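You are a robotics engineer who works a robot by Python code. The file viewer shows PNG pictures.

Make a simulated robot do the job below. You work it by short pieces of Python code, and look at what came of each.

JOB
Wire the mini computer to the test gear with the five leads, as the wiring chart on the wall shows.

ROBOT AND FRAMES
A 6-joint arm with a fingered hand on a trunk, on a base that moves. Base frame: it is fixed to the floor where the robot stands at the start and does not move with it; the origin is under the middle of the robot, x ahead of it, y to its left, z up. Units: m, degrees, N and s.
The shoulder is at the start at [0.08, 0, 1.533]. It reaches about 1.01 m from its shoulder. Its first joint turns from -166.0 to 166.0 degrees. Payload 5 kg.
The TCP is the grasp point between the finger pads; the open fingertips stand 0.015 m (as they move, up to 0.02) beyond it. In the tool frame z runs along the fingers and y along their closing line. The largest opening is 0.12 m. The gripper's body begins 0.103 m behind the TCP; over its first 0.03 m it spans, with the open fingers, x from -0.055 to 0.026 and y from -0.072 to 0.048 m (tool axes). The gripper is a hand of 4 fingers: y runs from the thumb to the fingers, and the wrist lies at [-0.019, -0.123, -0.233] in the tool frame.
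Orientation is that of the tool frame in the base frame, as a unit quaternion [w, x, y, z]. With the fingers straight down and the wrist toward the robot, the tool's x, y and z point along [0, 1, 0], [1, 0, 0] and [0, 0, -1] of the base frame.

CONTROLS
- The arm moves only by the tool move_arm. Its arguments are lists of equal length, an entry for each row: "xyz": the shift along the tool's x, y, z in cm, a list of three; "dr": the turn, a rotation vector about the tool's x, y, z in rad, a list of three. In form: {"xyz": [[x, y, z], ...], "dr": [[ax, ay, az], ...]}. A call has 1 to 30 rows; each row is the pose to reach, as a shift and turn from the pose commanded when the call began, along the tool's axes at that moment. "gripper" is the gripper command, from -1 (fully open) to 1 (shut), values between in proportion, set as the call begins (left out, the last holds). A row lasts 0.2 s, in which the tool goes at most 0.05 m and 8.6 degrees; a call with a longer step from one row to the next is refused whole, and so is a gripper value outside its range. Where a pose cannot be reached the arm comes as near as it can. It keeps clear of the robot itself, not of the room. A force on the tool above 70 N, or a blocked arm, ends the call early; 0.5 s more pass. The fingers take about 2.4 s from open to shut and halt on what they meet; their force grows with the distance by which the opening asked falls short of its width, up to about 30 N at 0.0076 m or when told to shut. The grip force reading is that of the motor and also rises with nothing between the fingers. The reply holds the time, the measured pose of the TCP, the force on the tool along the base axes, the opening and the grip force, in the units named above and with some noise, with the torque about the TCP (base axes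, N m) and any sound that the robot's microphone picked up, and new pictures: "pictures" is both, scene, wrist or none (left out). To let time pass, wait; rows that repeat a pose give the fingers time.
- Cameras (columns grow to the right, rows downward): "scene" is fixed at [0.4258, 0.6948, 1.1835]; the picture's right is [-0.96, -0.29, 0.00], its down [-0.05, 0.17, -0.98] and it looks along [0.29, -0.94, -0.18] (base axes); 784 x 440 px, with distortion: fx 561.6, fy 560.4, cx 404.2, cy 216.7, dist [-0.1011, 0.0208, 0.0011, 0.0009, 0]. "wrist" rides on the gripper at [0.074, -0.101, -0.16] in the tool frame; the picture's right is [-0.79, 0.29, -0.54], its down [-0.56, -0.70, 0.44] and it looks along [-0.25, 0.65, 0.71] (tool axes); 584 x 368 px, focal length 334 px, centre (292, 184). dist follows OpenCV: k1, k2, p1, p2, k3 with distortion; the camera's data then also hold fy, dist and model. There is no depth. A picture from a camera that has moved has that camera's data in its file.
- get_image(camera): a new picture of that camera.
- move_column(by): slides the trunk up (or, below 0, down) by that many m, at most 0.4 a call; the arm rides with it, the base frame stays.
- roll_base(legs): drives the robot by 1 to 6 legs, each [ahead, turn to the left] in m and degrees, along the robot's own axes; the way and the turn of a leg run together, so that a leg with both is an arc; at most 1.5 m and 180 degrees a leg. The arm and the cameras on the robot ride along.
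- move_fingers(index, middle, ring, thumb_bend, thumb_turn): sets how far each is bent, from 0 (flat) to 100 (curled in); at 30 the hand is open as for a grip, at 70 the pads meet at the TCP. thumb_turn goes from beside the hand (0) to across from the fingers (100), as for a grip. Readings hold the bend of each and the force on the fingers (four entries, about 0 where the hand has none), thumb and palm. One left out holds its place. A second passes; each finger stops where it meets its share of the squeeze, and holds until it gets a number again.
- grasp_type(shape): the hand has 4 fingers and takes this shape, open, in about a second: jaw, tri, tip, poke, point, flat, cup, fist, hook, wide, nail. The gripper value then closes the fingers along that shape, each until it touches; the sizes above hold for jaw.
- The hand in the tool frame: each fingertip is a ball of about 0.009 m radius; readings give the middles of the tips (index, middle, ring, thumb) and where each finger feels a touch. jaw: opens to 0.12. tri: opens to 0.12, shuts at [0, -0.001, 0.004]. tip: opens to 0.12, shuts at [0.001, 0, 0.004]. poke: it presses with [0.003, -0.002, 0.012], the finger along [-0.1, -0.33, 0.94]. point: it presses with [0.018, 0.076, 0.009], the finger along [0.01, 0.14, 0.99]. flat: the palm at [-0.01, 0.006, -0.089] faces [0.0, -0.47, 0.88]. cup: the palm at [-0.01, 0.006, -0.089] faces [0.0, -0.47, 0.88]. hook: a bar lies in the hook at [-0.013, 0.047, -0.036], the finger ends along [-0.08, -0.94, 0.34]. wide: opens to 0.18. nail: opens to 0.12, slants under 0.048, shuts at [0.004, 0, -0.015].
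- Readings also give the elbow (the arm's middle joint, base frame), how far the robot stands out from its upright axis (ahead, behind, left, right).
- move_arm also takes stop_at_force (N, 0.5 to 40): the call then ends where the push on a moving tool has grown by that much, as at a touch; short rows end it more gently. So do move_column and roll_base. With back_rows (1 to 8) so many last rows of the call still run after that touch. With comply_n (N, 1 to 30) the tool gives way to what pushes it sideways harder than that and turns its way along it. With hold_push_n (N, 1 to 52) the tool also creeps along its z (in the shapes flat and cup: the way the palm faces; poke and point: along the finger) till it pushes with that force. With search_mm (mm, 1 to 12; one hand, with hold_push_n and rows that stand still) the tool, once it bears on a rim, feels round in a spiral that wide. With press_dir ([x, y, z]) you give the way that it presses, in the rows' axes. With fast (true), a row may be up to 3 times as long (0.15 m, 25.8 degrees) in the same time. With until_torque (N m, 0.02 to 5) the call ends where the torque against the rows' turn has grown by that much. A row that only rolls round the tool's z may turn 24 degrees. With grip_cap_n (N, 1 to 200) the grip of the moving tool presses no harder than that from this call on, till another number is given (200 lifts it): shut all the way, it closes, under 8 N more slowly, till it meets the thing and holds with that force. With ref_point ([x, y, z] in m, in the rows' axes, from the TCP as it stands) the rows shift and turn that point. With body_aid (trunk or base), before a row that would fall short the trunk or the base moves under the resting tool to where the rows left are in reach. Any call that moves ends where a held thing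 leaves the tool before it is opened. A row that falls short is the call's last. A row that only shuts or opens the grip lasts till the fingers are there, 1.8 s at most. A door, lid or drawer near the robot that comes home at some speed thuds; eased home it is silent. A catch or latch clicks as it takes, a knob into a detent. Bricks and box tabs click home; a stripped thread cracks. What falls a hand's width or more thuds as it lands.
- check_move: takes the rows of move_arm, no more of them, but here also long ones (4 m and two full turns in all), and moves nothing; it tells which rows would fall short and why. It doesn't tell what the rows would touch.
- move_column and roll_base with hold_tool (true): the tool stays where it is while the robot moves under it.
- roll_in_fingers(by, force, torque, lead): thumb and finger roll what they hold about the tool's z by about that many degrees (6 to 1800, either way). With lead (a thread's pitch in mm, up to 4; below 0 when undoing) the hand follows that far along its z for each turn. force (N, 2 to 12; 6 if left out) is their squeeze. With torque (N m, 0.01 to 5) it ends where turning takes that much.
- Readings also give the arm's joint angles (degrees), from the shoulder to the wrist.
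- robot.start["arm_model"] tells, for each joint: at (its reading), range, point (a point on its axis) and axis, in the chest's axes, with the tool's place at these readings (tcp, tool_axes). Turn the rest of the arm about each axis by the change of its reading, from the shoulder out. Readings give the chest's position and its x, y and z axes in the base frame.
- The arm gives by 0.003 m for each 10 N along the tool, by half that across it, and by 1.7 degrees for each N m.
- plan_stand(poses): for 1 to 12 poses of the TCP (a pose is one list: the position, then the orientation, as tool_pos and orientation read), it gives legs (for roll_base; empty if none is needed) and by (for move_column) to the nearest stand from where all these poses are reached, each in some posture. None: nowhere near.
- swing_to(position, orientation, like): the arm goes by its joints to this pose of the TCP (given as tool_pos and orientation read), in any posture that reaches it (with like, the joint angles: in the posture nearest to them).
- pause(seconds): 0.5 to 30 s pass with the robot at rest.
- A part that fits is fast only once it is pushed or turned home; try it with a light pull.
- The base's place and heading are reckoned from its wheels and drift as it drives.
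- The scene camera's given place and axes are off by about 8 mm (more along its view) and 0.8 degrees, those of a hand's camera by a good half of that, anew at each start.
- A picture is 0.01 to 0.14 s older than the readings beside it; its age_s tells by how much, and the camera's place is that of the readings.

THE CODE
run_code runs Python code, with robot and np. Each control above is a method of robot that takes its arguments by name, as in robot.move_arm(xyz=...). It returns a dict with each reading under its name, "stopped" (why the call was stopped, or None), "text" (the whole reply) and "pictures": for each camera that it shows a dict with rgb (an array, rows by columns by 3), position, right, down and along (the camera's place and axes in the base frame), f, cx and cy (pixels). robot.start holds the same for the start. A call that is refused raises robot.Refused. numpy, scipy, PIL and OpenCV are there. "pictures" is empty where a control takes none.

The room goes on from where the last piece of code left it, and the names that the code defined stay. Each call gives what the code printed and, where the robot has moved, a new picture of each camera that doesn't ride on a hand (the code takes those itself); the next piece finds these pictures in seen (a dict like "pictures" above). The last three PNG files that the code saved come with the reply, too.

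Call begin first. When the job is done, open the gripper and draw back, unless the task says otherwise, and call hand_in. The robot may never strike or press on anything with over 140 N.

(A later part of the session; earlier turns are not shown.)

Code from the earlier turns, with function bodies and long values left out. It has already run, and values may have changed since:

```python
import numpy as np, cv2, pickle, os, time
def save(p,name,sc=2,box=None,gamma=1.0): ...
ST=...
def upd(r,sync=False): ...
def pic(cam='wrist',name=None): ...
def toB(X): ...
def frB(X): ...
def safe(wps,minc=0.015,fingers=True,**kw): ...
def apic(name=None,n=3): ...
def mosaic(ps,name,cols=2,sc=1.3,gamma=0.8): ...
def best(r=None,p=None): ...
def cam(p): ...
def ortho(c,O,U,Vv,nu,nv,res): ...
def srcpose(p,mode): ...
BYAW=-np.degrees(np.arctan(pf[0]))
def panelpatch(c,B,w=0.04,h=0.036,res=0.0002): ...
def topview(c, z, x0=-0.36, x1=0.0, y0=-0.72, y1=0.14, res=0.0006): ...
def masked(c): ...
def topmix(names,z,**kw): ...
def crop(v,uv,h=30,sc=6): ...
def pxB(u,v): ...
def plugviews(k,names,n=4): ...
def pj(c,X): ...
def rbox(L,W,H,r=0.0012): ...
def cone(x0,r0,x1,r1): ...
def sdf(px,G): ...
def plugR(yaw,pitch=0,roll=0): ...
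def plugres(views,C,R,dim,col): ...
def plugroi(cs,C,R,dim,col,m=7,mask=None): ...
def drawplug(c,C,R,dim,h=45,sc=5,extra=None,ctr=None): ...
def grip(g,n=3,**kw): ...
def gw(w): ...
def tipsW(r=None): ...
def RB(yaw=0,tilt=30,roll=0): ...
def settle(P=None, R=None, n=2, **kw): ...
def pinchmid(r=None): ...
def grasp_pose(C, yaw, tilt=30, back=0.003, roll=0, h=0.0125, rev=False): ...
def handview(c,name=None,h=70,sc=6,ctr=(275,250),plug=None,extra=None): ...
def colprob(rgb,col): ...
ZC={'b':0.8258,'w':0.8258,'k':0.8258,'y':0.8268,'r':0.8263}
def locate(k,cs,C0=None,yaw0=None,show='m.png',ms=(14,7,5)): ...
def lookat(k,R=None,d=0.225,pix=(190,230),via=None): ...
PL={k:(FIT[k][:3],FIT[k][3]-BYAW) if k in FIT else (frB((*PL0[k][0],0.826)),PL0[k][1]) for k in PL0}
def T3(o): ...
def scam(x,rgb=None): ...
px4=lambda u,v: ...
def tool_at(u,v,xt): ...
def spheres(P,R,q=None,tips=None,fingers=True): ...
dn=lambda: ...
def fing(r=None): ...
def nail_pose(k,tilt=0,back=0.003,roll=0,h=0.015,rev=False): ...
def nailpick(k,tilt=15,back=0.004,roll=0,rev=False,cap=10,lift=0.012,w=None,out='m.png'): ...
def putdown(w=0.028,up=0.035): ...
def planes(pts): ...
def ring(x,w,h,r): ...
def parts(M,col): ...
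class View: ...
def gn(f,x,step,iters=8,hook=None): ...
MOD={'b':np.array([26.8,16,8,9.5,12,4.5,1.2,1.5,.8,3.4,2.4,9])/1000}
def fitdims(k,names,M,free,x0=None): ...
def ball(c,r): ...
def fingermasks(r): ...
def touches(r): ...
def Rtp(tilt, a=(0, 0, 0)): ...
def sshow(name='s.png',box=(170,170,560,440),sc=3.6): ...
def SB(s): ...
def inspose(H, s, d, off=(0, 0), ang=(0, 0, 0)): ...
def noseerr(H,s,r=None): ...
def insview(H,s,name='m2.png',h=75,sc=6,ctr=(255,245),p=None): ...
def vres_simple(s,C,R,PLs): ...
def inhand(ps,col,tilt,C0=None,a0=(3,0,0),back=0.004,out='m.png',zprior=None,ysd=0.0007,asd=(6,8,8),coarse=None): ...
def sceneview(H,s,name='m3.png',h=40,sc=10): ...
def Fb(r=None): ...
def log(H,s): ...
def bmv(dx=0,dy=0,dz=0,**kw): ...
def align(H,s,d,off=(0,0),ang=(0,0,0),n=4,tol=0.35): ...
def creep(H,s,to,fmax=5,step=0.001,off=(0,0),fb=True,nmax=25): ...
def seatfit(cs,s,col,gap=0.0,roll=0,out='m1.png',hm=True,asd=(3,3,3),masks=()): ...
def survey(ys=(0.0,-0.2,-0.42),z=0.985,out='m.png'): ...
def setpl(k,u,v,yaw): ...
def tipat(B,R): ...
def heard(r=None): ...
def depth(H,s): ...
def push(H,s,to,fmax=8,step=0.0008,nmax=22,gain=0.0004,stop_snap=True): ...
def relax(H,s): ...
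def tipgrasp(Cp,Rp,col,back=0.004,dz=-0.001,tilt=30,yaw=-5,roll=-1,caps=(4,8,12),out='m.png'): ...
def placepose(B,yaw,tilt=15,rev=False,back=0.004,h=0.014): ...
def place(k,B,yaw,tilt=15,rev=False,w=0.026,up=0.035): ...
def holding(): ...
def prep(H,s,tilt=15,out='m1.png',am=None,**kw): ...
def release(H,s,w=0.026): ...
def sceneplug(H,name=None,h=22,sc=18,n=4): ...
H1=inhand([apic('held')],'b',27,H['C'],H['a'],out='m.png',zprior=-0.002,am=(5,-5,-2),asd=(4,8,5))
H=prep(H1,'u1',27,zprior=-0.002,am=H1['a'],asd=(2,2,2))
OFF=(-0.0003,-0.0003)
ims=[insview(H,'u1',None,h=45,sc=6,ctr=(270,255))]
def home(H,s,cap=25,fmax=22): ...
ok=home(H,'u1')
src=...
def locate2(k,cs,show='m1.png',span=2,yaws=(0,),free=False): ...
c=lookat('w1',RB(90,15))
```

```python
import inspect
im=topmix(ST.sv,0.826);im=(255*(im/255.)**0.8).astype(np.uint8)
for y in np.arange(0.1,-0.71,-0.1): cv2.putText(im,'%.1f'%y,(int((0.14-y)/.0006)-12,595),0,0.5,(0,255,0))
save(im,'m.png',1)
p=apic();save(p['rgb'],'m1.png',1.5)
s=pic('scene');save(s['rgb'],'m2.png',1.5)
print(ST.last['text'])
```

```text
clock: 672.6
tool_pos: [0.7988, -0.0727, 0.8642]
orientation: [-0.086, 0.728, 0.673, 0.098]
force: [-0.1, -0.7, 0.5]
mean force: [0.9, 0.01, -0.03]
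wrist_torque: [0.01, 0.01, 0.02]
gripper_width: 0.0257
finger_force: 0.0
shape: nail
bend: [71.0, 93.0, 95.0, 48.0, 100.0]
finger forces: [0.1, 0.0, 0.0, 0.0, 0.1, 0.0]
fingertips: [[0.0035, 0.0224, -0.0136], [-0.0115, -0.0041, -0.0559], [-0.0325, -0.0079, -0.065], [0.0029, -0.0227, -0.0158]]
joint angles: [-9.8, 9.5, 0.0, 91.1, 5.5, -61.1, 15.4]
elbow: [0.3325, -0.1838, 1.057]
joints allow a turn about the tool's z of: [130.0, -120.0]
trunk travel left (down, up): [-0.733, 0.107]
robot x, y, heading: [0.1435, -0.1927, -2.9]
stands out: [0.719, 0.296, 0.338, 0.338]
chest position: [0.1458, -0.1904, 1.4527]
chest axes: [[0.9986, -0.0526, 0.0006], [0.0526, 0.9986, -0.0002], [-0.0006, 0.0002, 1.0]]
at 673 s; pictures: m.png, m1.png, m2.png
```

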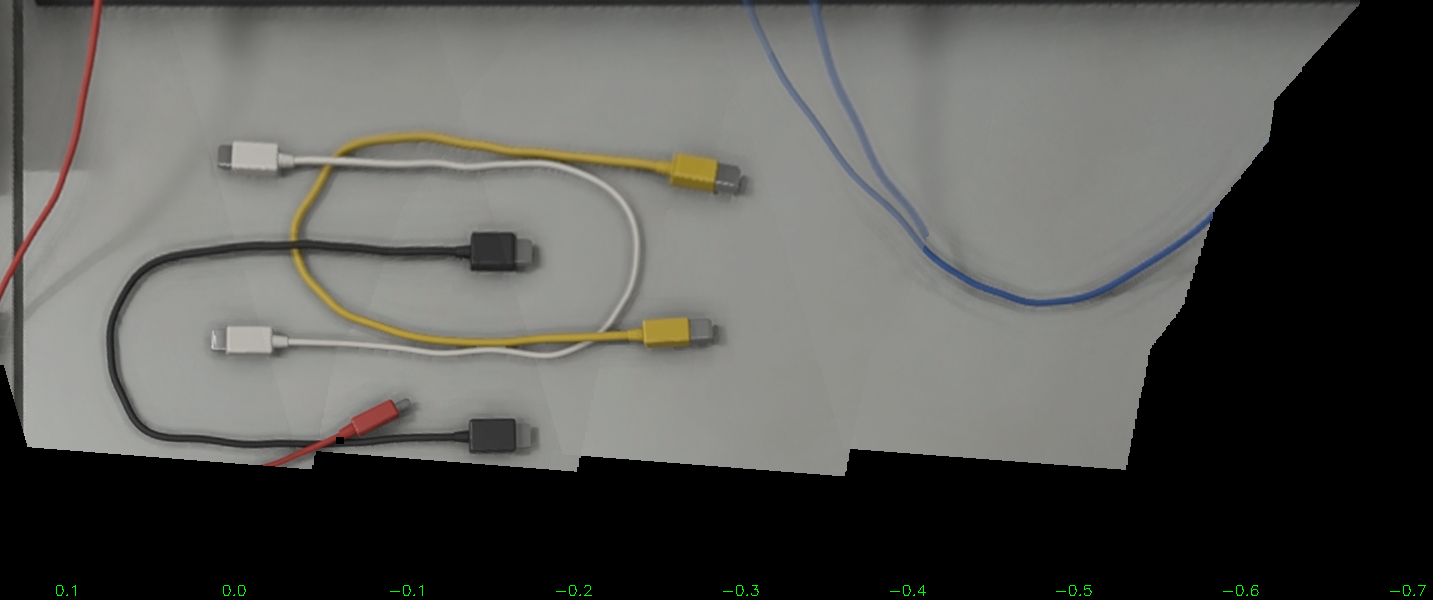

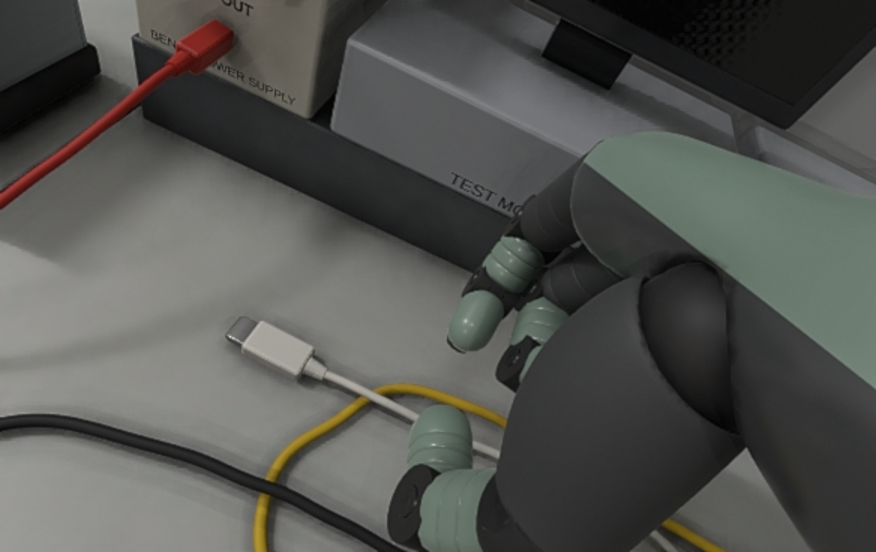

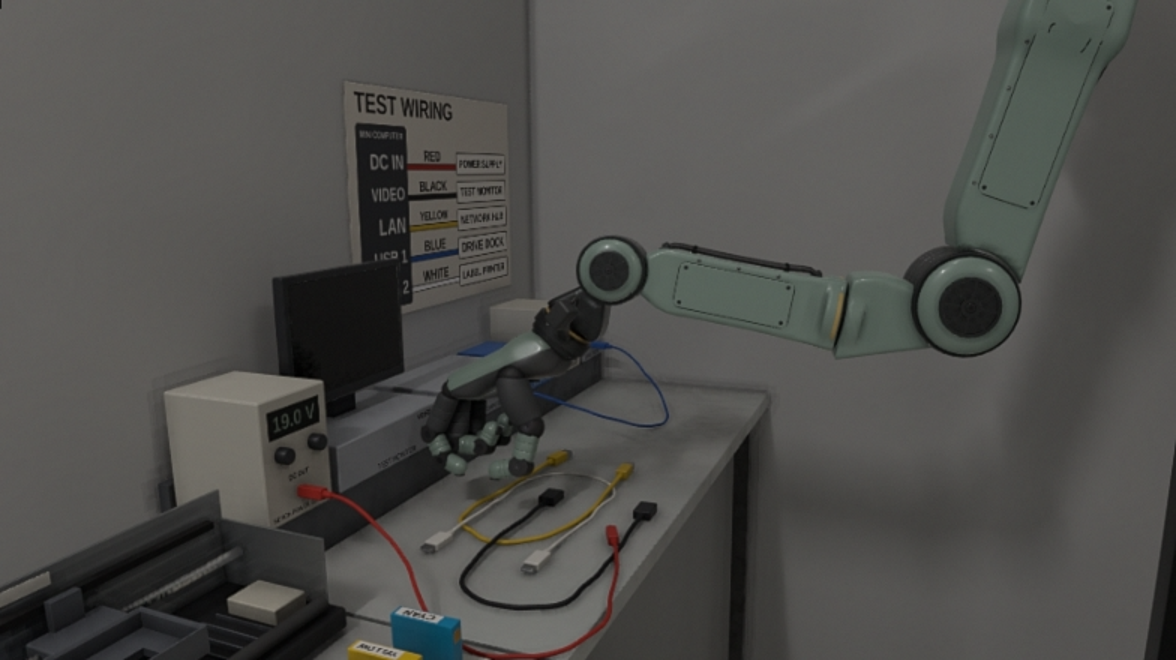

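```python
nailpick('w1',15,0.004,cap=8)
```

```text
sim: clear (0.0237, 'idx', 'table') margin 56.1 err 0.0 q [-18.  13.   0.  83.  -3. -56.  29.]
  tips [0.004, 0.0234, -0.0153] [0.0037, -0.0234, -0.0176] ff [0.8, 0.0, 0.1, 0.0, 1.0, 0.0] w 0.0278 ['touch: [[-0.0025, 0.0158, -0.0071], -, -, [-0.0038, -0.0211, -0.0074]]'] 
  z [0.8295 0.8316]
  tips [0.0055, 0.012, -0.0134] [0.0036, -0.0179, -0.0171] ff [4.6, 0.0, 0.1, 0.0, 6.9, 0.1] w 0.0108 ['touch: [[0.0031, 0.0057, -0.0132], -, -, [0.0014, -0.0111, -0.0125]]'] 
  z [0.8287 0.8317]
  tips [0.0046, 0.0129, -0.014] [0.002, -0.0192, -0.0176] ff [3.4, 0.0, 0.0, 0.0, 3.2, 0.0] w 0.0097 ['touch: [[0.004, 0.0059, -0.0133], -, -, [0.0025, -0.0094, -0.0154]]'] 
  tips [0.005, 0.0125, -0.0131] [0.002, -0.0192, -0.0176] ff [4.2, 0.0, 0.0, 0.0, 4.0, 0.1] w 0.0097 ['touch: [[0.0029, 0.0046, -0.0128], -, -, [0.0028, -0.0118, -0.0149]]']
at 682 s; pictures: scene, m.png
```

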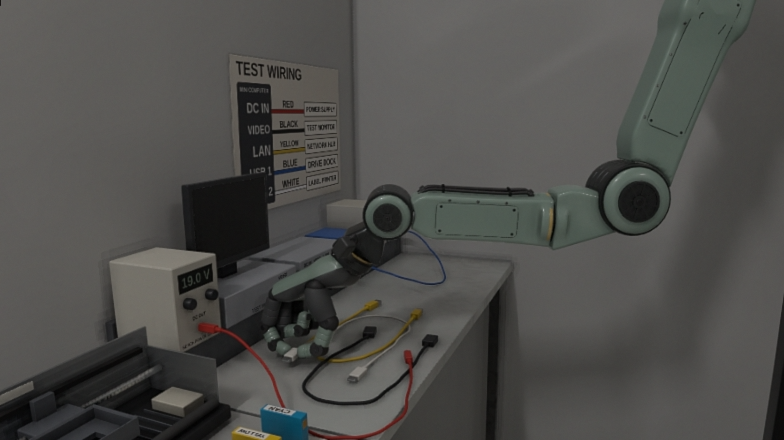

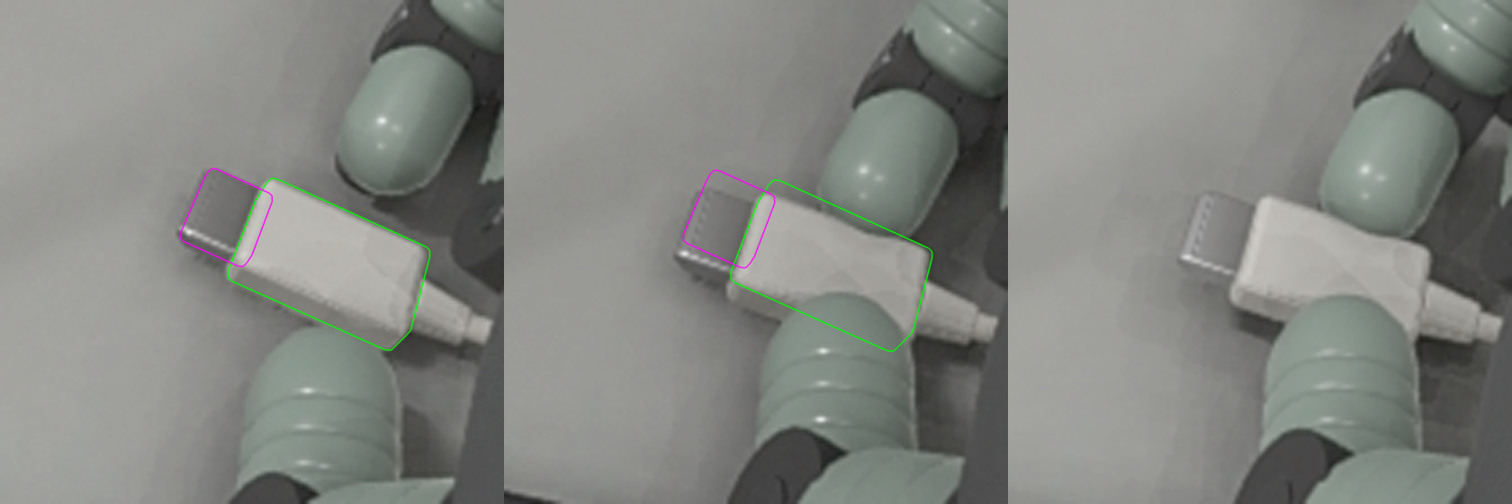

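```python
grip(1,4,grip_cap_n=10);fing()
def tcp(B,yaw,tilt=15): 
    R=RB(yaw,tilt);return frB(B)-R@np.array([0.0035,-0.002,-0.0155]),R
safe([tcp((-0.095,-0.03,0.88),85),tcp((-0.08,-0.13,0.93),55),tcp((-0.08,-0.24,0.945),20)],step=0.02,dstep=5,quiet=True,minc=0.012);fing()
p=apic();save(p['rgb'],'m1.png',1.5)
sshow('m2.png',(240,200,540,440),4)
```

```text
tips [0.005, 0.0125, -0.0131] [0.0038, -0.0182, -0.0163] ff [4.9, 0.1, 0.1, 0.1, 4.6, 0.0] w 0.0095 ['touch: [[0.0039, 0.0063, -0.0115], -, -, [0.0034, -0.0104, -0.0156]]'] 
sim: clear (0.0278, 'pip', 'monb') margin 25.8 err 0.0 q [-10.  15.   0.  95. -34. -89.  81.]
  tips [0.005, 0.0125, -0.0131] [0.0026, -0.0178, -0.0171] ff [5.5, 0.0, 0.1, 0.1, 5.1, 0.0] w 0.009 ['touch: [[0.0039, 0.0048, -0.0113], -, -, [0.0029, -0.0105, -0.0146]]']
at 686 s; pictures: scene, m1.png, m2.png
```

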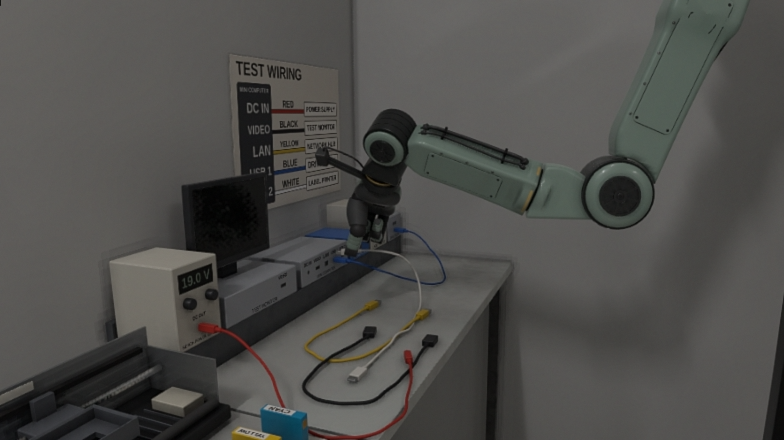

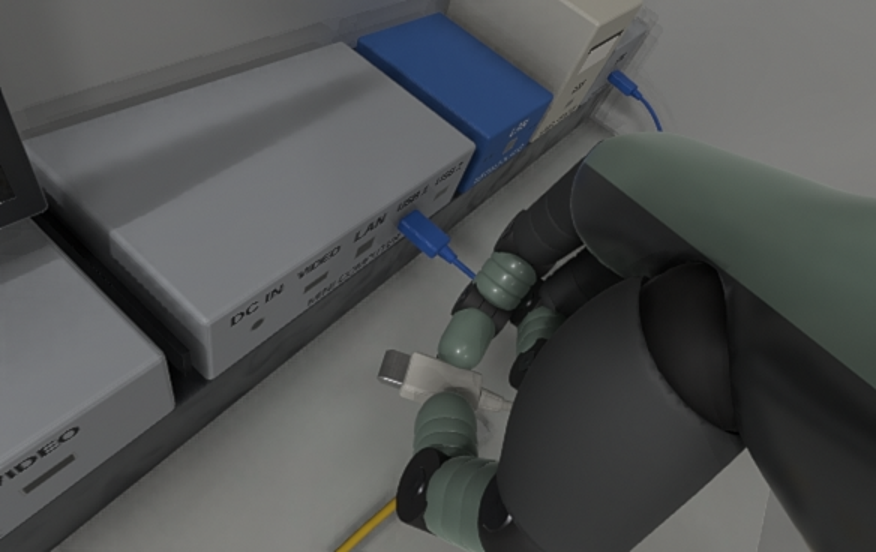

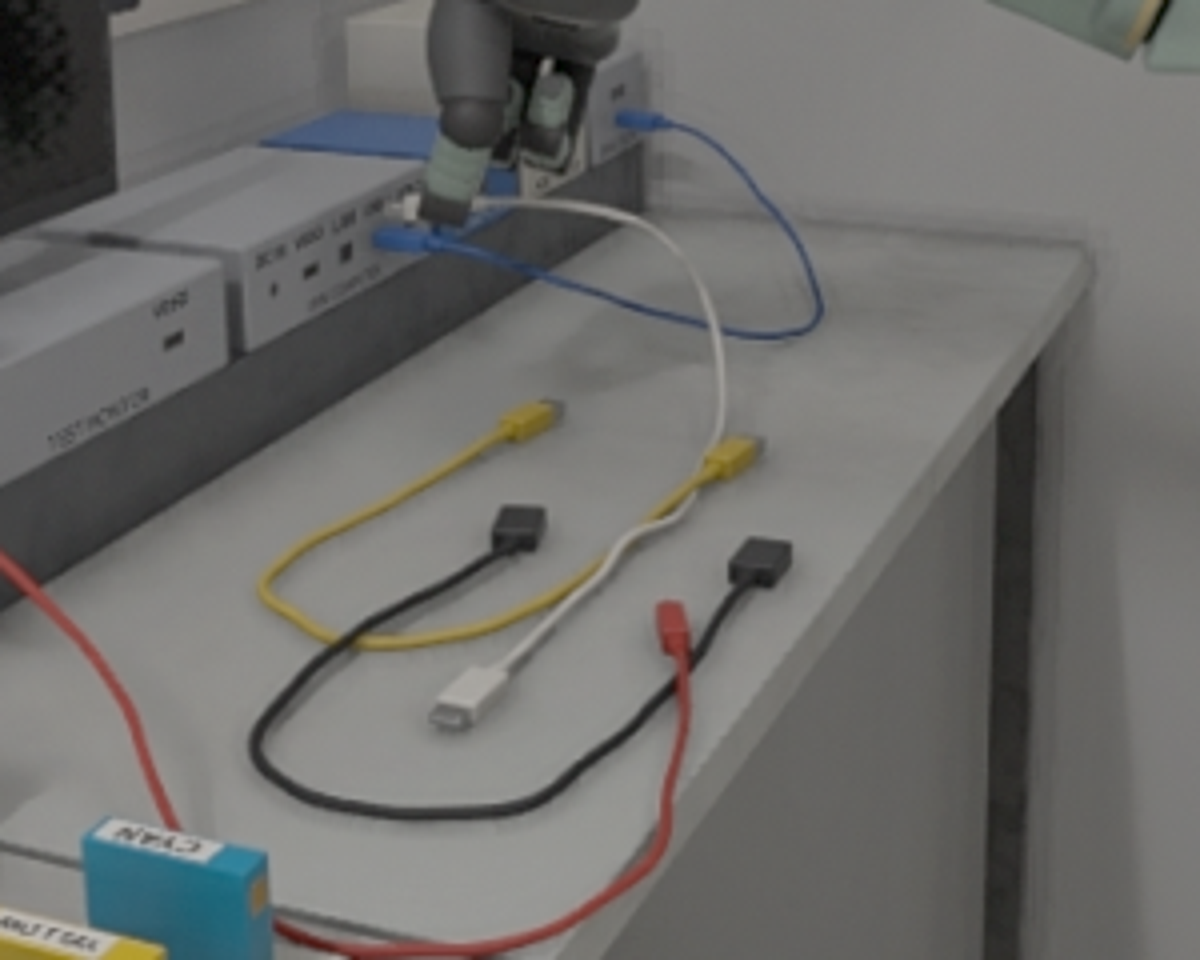

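```python
safe([tcp((-0.09,-0.34,0.94),0),tcp((-0.10,-0.43,0.915),-20),tcp((-0.10,-0.48,0.875),-25)],step=0.015,dstep=5,quiet=True,minc=0.012);fing()
p=apic();save(p['rgb'],'m1.png',1.5)
sshow('m2.png',(280,200,540,420),4)
```

```text
sim: clear (0.0441, 'idx', 'table') margin 18.5 err 0.0 q [ 11.  25.   0.  68. -39. -90. 110.]
  tips [0.005, 0.0125, -0.0131] [0.0026, -0.0178, -0.0171] ff [5.4, 0.0, 0.0, 0.1, 5.1, 0.1] w 0.009 ['touch: [[0.0035, 0.0056, -0.0119], -, -, [0.0031, -0.0109, -0.0146]]']
at 691 s; pictures: scene, m1.png, m2.png
```

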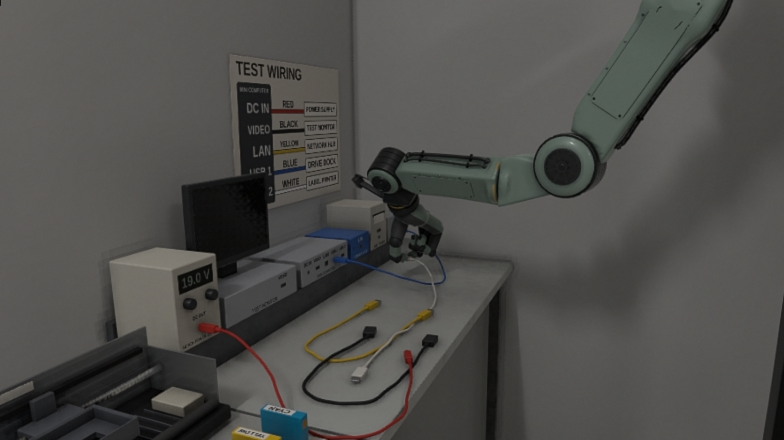

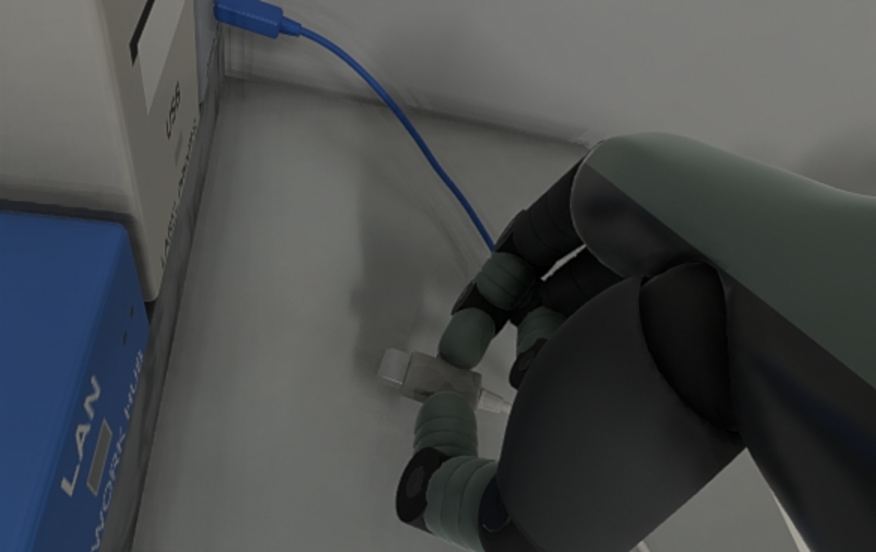

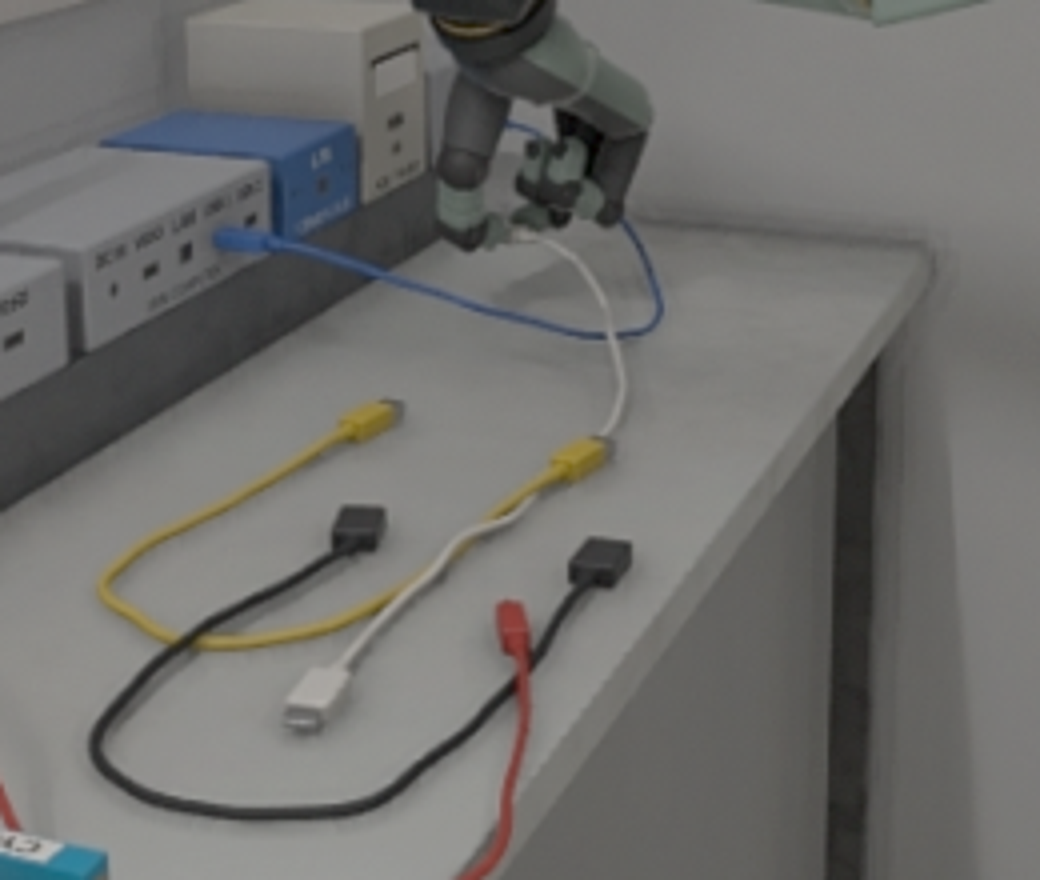

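```python
place('w1',(-0.085,-0.48),-5,15)
safe([(ST.P+[0,0,0.06],ST.R)],quiet=True)
survey((-0.42,-0.2,0.0))
```

```text
sim: clear (0.0236, 'idx', 'table') margin 31.7 err 0.0 q [ 13.  20.   0.  73. -36. -76.  92.]
  tips [0.005, 0.0125, -0.0131] [0.0026, -0.0178, -0.0171] ff [5.3, 0.0, 0.0, 0.0, 4.9, 0.1] w 0.009 ['touch: [[0.0037, 0.0048, -0.012], -, -, [0.0025, -0.0101, -0.0142]]'] 
down at [0.8288 0.8308] [0.3, 0.4, -0.2]
sim: clear (0.0658, 'idx', 'table') margin 29.1 err 0.0 q [ 13.  21.   0.  83. -35. -86.  86.]
sim: clear (0.0927, 'dip', 'prn') margin 24.7 err 0.0 q [ 43.   3.   0. 121.  19. -90.  -6.]
sim: clear (0.1698, 'idx', 'table') margin 12.7 err 0.0 q [  6.  -9.   0. 134.  -3. -87.  24.]
sim: clear (0.1698, 'idx', 'table') margin 12.6 err 0.0 q [-32.  -2.   0. 127. -25. -94.  53.]
at 707 s; pictures: scene, m.png
```

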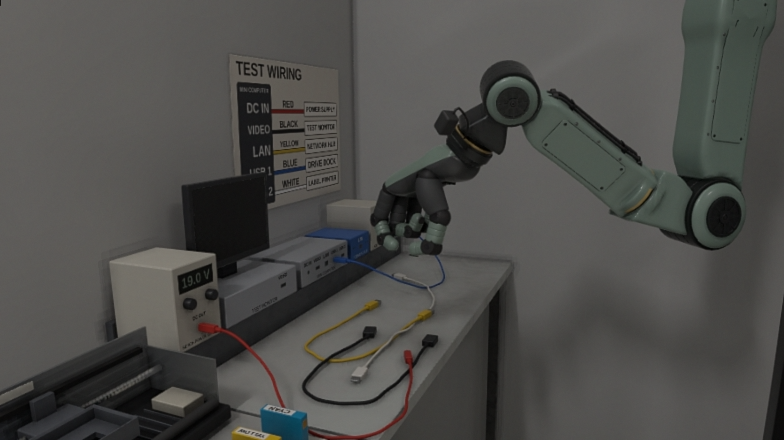

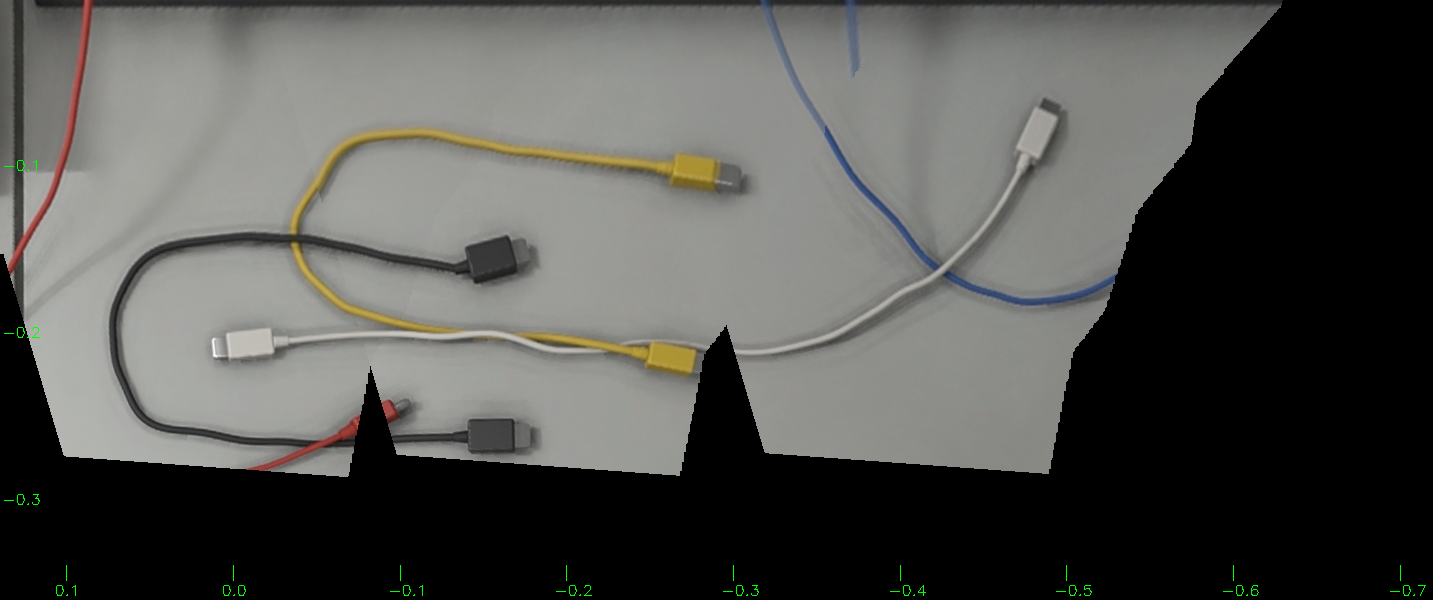

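```python
setpl('w1',1038,132,-24);setpl('y2',672,358,-100);setpl('y1',693,172,-97);setpl('k1',490,259,-76);setpl('k2',491,435,-90);setpl('w2',250,344,93)
c=lookat('w2',RB(90,15));locate2('w2',[c])
save(c['rgb'],'m2.png',1.5)
```

```text
sim: clear (0.0499, 'idx', 'table') margin 23.3 err 0.0 q [-14.  -5.   0. 109.   2. -64.  21.]
w2 [-0.2066 -0.0104  0.826 ] 96.0 [] res 4.07
at 709 s; pictures: scene, m1.png, m2.png
```

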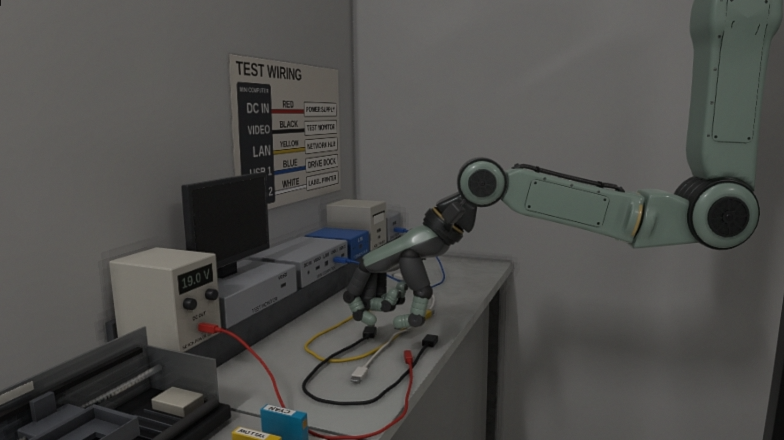

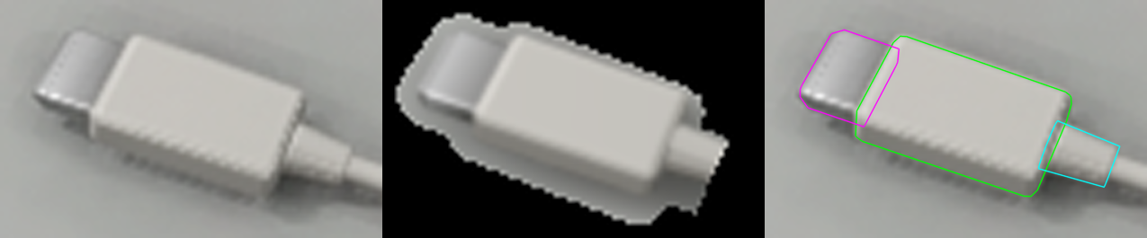

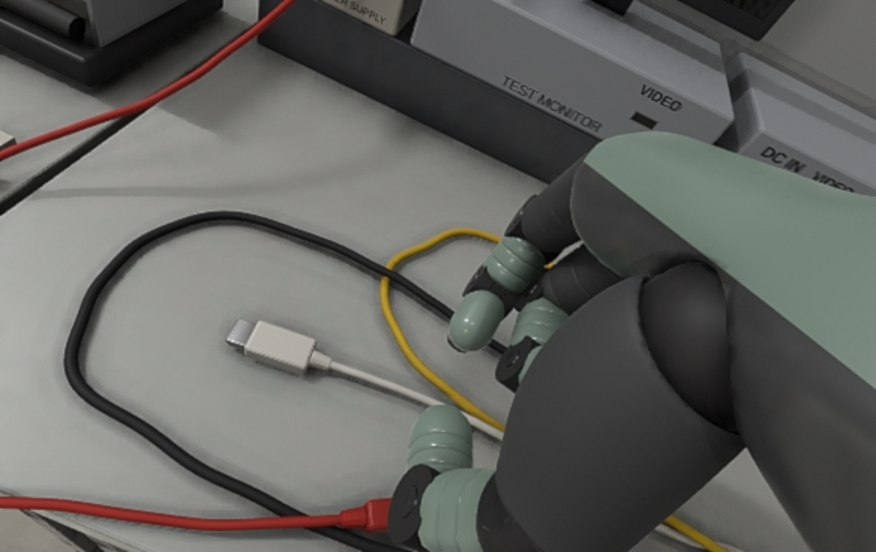

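```python
locate2('w2',[c],free=True)
save(crop(c,(258,185),40,8),'m2.png',1)
```

```text
w2 [-0.2076 -0.0109  0.826 ] 94.7 [ 0.0021 -3.0577 -7.9955] res 4.17
at 709 s; pictures: m1.png, m2.png
```

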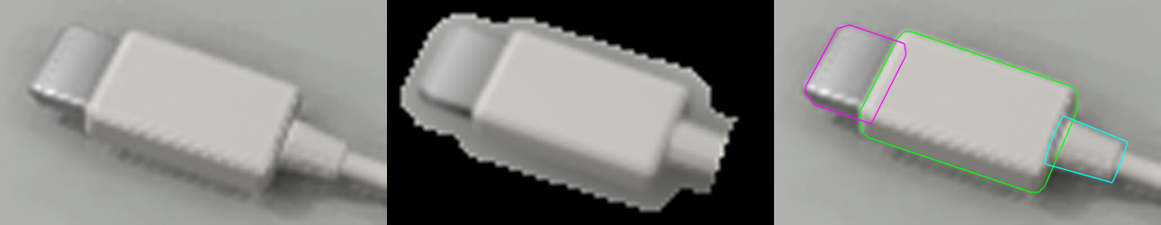

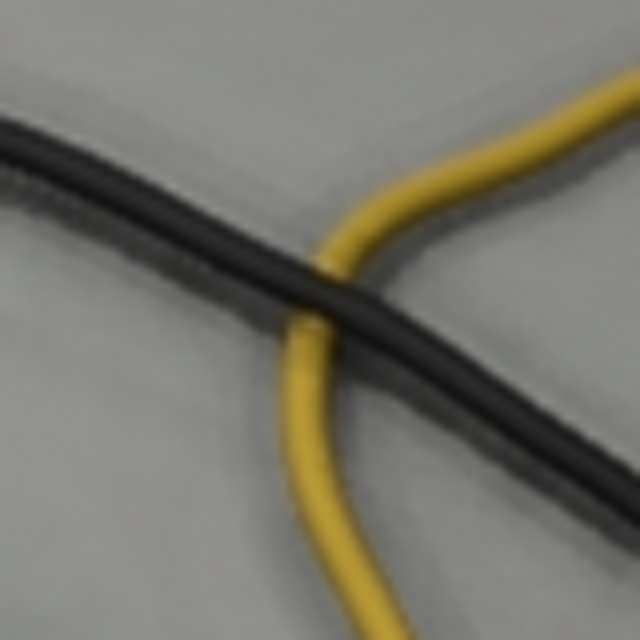

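```python
PL['w2']=(frB((-0.2070,-0.0106,ZC['w'])),94.5)
nailpick('w2',15,0.004,cap=10)
```

```text
sim: clear (0.0235, 'idx', 'table') margin 42.6 err 0.0 q [-22.  -1.   0. 100.   0. -59.  24.]
  tips [0.0039, 0.0227, -0.0133] [0.0031, -0.0227, -0.0173] ff [0.6, 0.0, 0.0, 0.0, 1.7, 0.0] w 0.0263 ['touch: [[-0.002, 0.0168, -0.0065], -, -, [-0.002, -0.0199, -0.0072]]'] 
  z [0.828  0.8313]
  tips [0.0049, 0.013, -0.0157] [0.0027, -0.0178, -0.0171] ff [4.2, 0.0, 0.0, 0.0, 6.3, 0.0] w 0.0113 ['touch: [[0.0043, 0.0067, -0.0122], -, -, [0.0007, -0.0108, -0.0119]]'] 
  z [0.8291 0.8297]
  tips [0.0045, 0.0125, -0.0139] [0.0027, -0.0178, -0.0171] ff [2.9, 0.0, 0.1, 0.0, 2.8, 0.0] w 0.0106 ['touch: [[0.004, 0.0064, -0.0138], -, -, [0.0029, -0.0101, -0.0146]]'] 
  tips [0.0045, 0.0125, -0.0139] [0.0027, -0.0178, -0.0171] ff [4.6, 0.0, 0.0, 0.0, 4.5, 0.1] w 0.0093 ['touch: [[0.0043, 0.006, -0.013], -, -, [0.0028, -0.01, -0.0137]]']
at 718 s; pictures: scene, m.png
```

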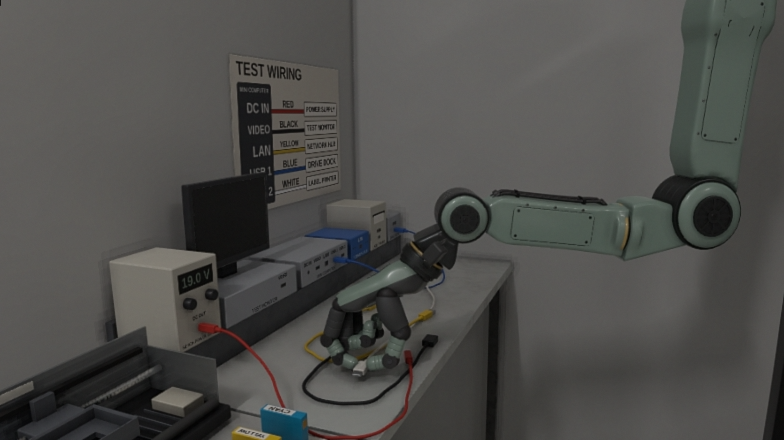

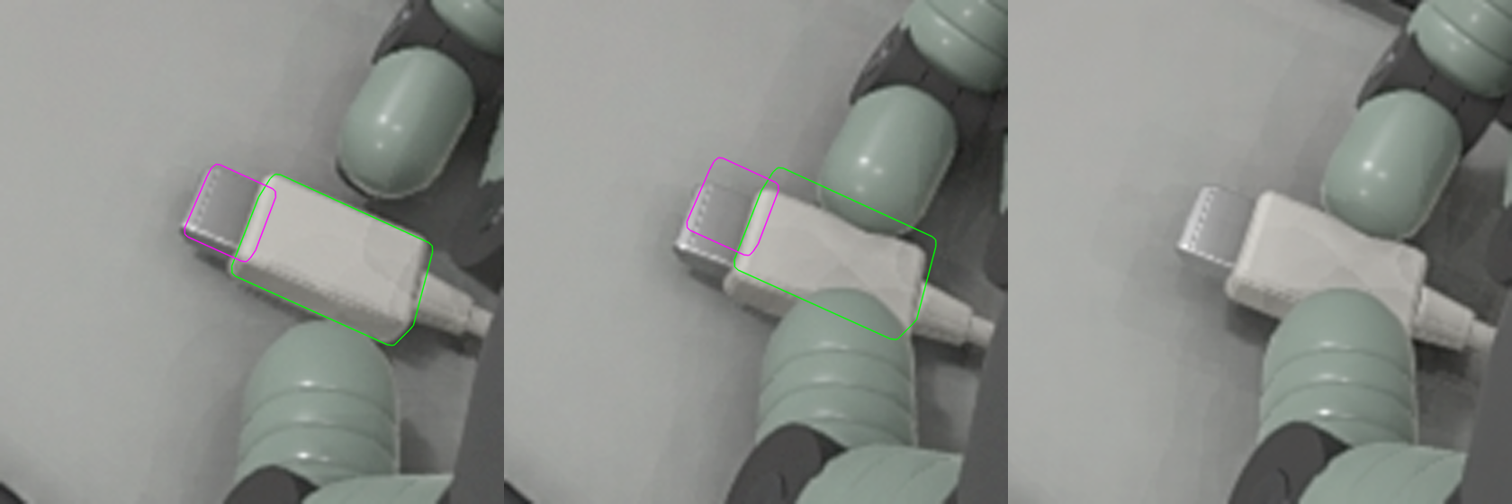

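```python
safe([tcp((-0.2,-0.025,0.87),90),tcp((-0.15,-0.11,0.90),58),tcp((-0.115,-0.21,0.915),28),tcp((-0.11,-0.30,0.925),12)],step=0.015,dstep=5,quiet=True,minc=0.012);fing()
sshow('m2.png',(280,200,540,420),4)
```

```text
sim: clear (0.0397, 'idx', 'table') margin 26.1 err 0.0 q [ -5.  11.   0.  96. -35. -89.  84.]
  tips [0.0045, 0.0125, -0.0139] [0.0027, -0.0178, -0.0171] ff [4.5, 0.0, 0.1, 0.0, 4.4, 0.1] w 0.0093 ['touch: [[0.0046, 0.0056, -0.0134], -, -, [0.0028, -0.0098, -0.0137]]']
at 723 s; pictures: scene, m2.png
```

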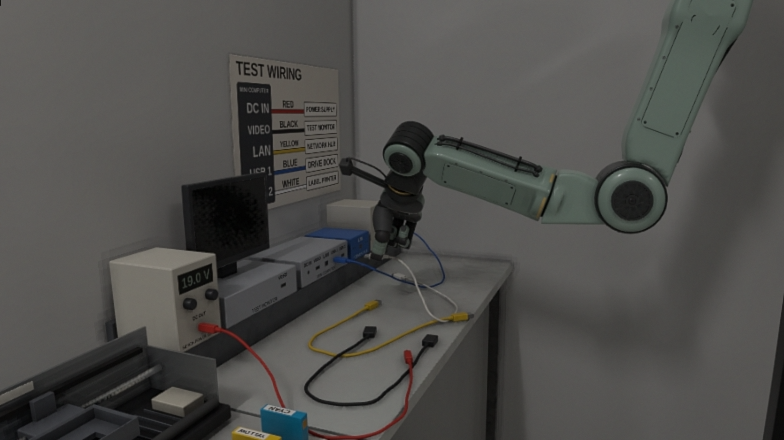

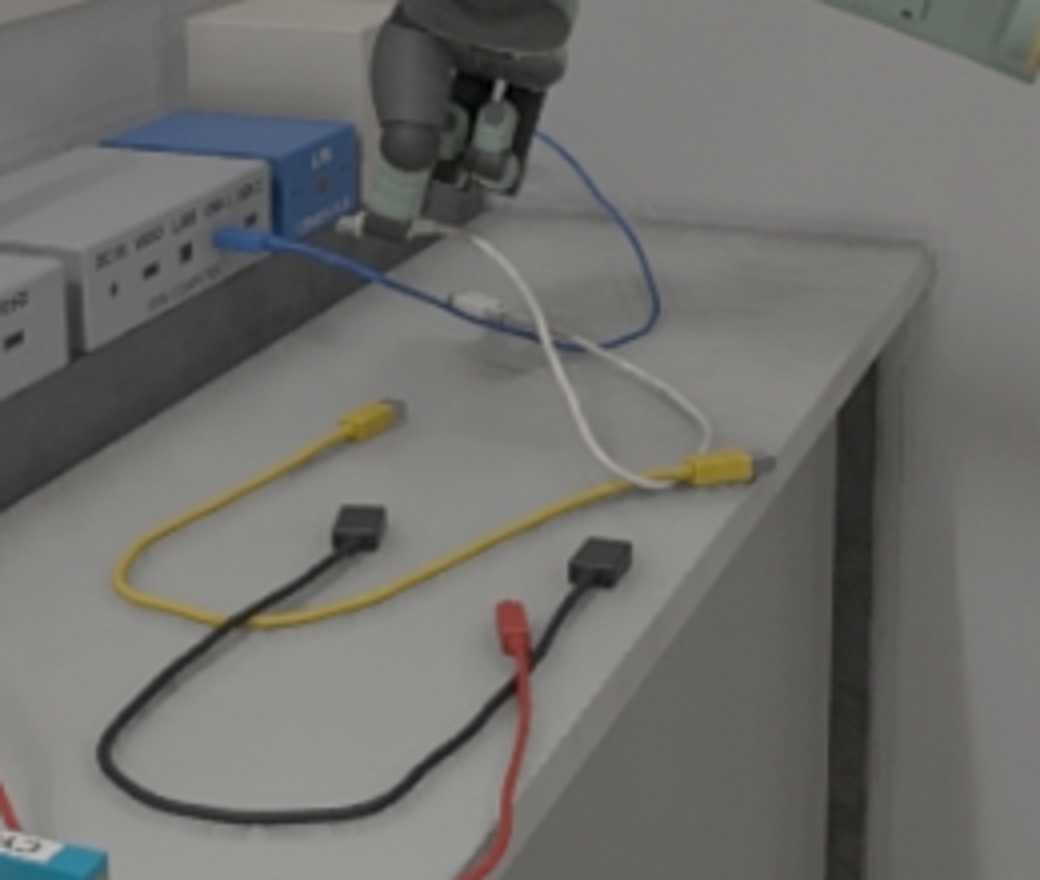

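```python
ims=[]
for B in [(-0.07,-0.32,0.935),(-0.065,-0.37,0.935),(-0.065,-0.42,0.93)]:
    safe([tcp(B,5)],step=0.01,dstep=5,quiet=True,minc=0.008);fing()
    s=pic('scene');ims.append(cv2.resize(s['rgb'][235:385,340:520],None,fx=3,fy=3,interpolation=cv2.INTER_CUBIC))
mosaic(ims,'m2.png',3,0.8,1)
```

```text
sim: clear (0.0557, 'dip', 'pc') margin 24.3 err 0.0 q [ -3.  19.   0.  87. -37. -91.  89.]
  tips [0.0054, 0.0125, -0.0137] [0.0027, -0.0178, -0.0171] ff [4.2, 0.0, 0.0, 0.0, 4.0, 0.0] w 0.0093 ['touch: [[0.0043, 0.006, -0.0126], -, -, [0.003, -0.0092, -0.0143]]'] 
sim: clear (0.0499, 'dip', 'pc') margin 26.0 err 0.0 q [  2.  19.   0.  87. -35. -87.  85.]
  tips [0.0054, 0.0125, -0.0137] [0.0027, -0.0178, -0.0171] ff [4.2, 0.0, 0.0, 0.0, 4.1, 0.1] w 0.0093 ['touch: [[0.004, 0.0054, -0.0126], -, -, [0.0034, -0.0095, -0.0126]]'] 
sim: clear (0.0491, 'dip', 'pc') margin 29.6 err 0.0 q [  8.  20.   0.  85. -34. -83.  81.]
  tips [0.0054, 0.0125, -0.0137] [0.0027, -0.0178, -0.0171] ff [4.2, 0.1, 0.0, 0.0, 4.1, 0.0] w 0.0093 ['touch: [[0.0037, 0.0055, -0.0121], -, -, [0.003, -0.0099, -0.013]]']
at 728 s; pictures: scene, m2.png
```

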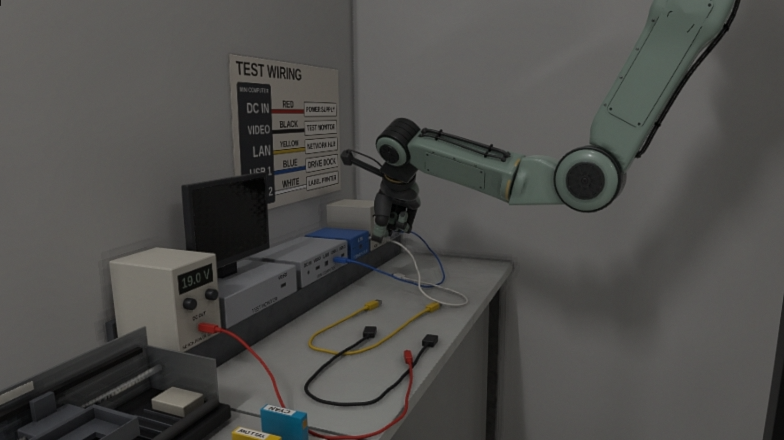

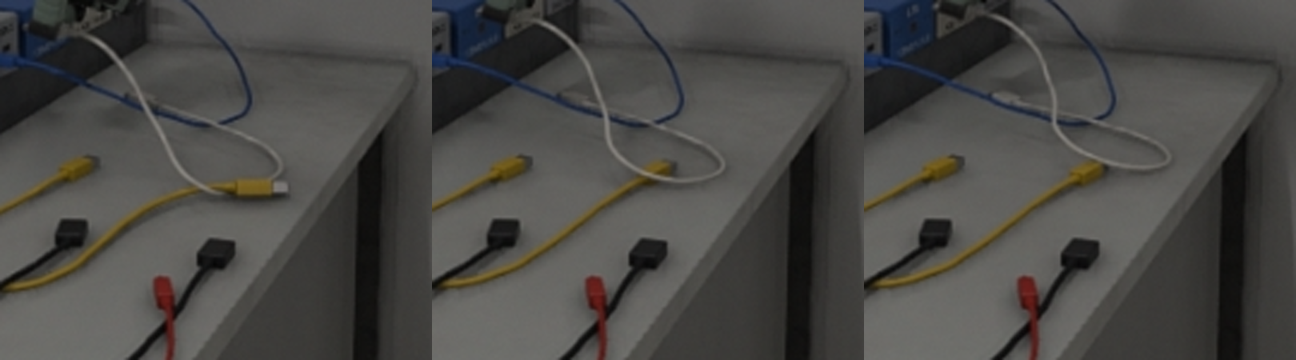

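```python
safe([tcp((-0.06,-0.50,0.915),0),tcp((-0.055,-0.55,0.90),0)],step=0.012,dstep=5,quiet=True,minc=0.008,hold=2);fing()
H=inhand([apic('held')],'w',15,out='m.png')
H=prep(H,'prn',15)
_=insview(H,'prn')
```

```text
sim: clear (0.0415, 'dip', 'prn') margin 33.3 err 0.0 q [ 20.  27.   0.  69. -32. -72.  80.]
  tips [0.0054, 0.0125, -0.0137] [0.0027, -0.0178, -0.0171] ff [4.1, 0.0, 0.0, 0.0, 4.0, 0.1] w 0.0093 ['touch: [[0.0044, 0.0054, -0.0115], -, -, [0.0036, -0.0102, -0.0129]]'] 
inhand C [  4.9  -2.8 -10.1] ypr [ 16.8  30.  -11.1] sd [0.2 0.2 0.3 0.4 0.3 1. ] nose [ 25.9  -8.4 -16.2] pinch in plug [ 0.5 -0.7  5.3] res 5.3
end clear (-0.0176, 'thb', 'prn')
sim: clear (-0.0175, 'thb', 'prn') margin 9.9 err 0.0279 q [ 18.  59.   0.  12. -35. -80.  90.]
Traceback (most recent call last):
  File "code103", line 3, in <module>
    H=prep(H,'prn',15)
RuntimeError: unsafe path
at 731 s; pictures: scene, m.png
```

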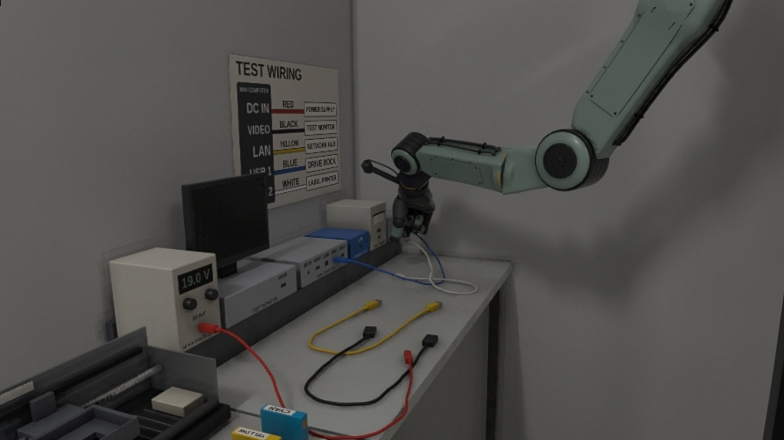

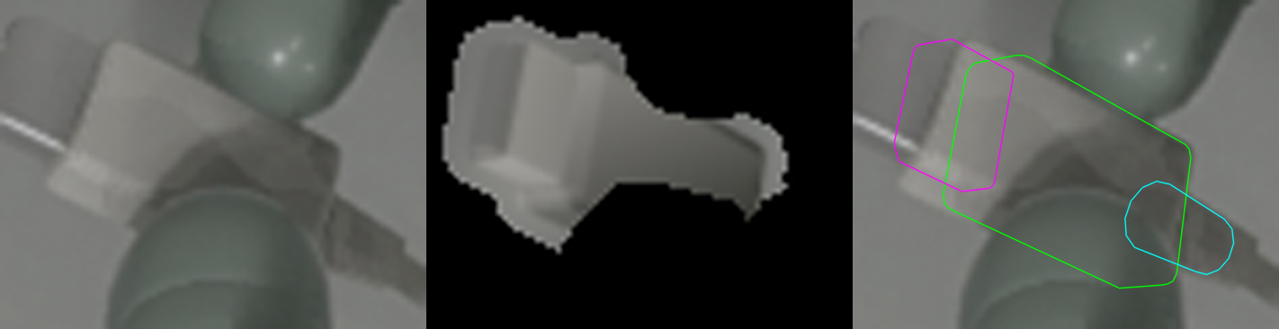

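```python
ids=[k for k in ST.pics if isinstance(k,int)][-14:]
print([(k,ST.pics[k]['rgb'].shape,ST.pics[k]['last']['clock']) for k in ids])
def enh(p,ctr=(290,252),h=55,sc=6):
    im=crop(dict(rgb=p['rgb']),ctr,h,sc).astype(float);lo,hi=np.percentile(im,[2,99.7]);return np.clip((im-lo)/(hi-lo)*255,0,255).astype(np.uint8)
ws=[k for k in ids if ST.pics[k]['rgb'].shape[0]==368]
mosaic([enh(ST.pics[ws[-1]]),enh([ST.pics[k] for k in ws if ST.pics[k]['last']['clock']<720][-1])],'m.png',2,1,1)
sshow('m2.png',(370,215,450,275),12)
```

```text
[(204, (440, 784, 3), 690.5), (205, (368, 584, 3), 702.7), (206, (368, 584, 3), 704.9), (207, (368, 584, 3), 707.0), (208, (368, 584, 3), 708.5), (209, (368, 584, 3), 713.6), (210, (368, 584, 3), 715.6), (211, (368, 584, 3), 717.9), (212, (440, 784, 3), 723.3), (213, (440, 784, 3), 723.3), (214, (440, 784, 3), 724.7), (215, (440, 784, 3), 726.6), (216, (440, 784, 3), 728.1), (217, (368, 584, 3), 731.1)]
at 731 s; pictures: m.png, m2.png
```

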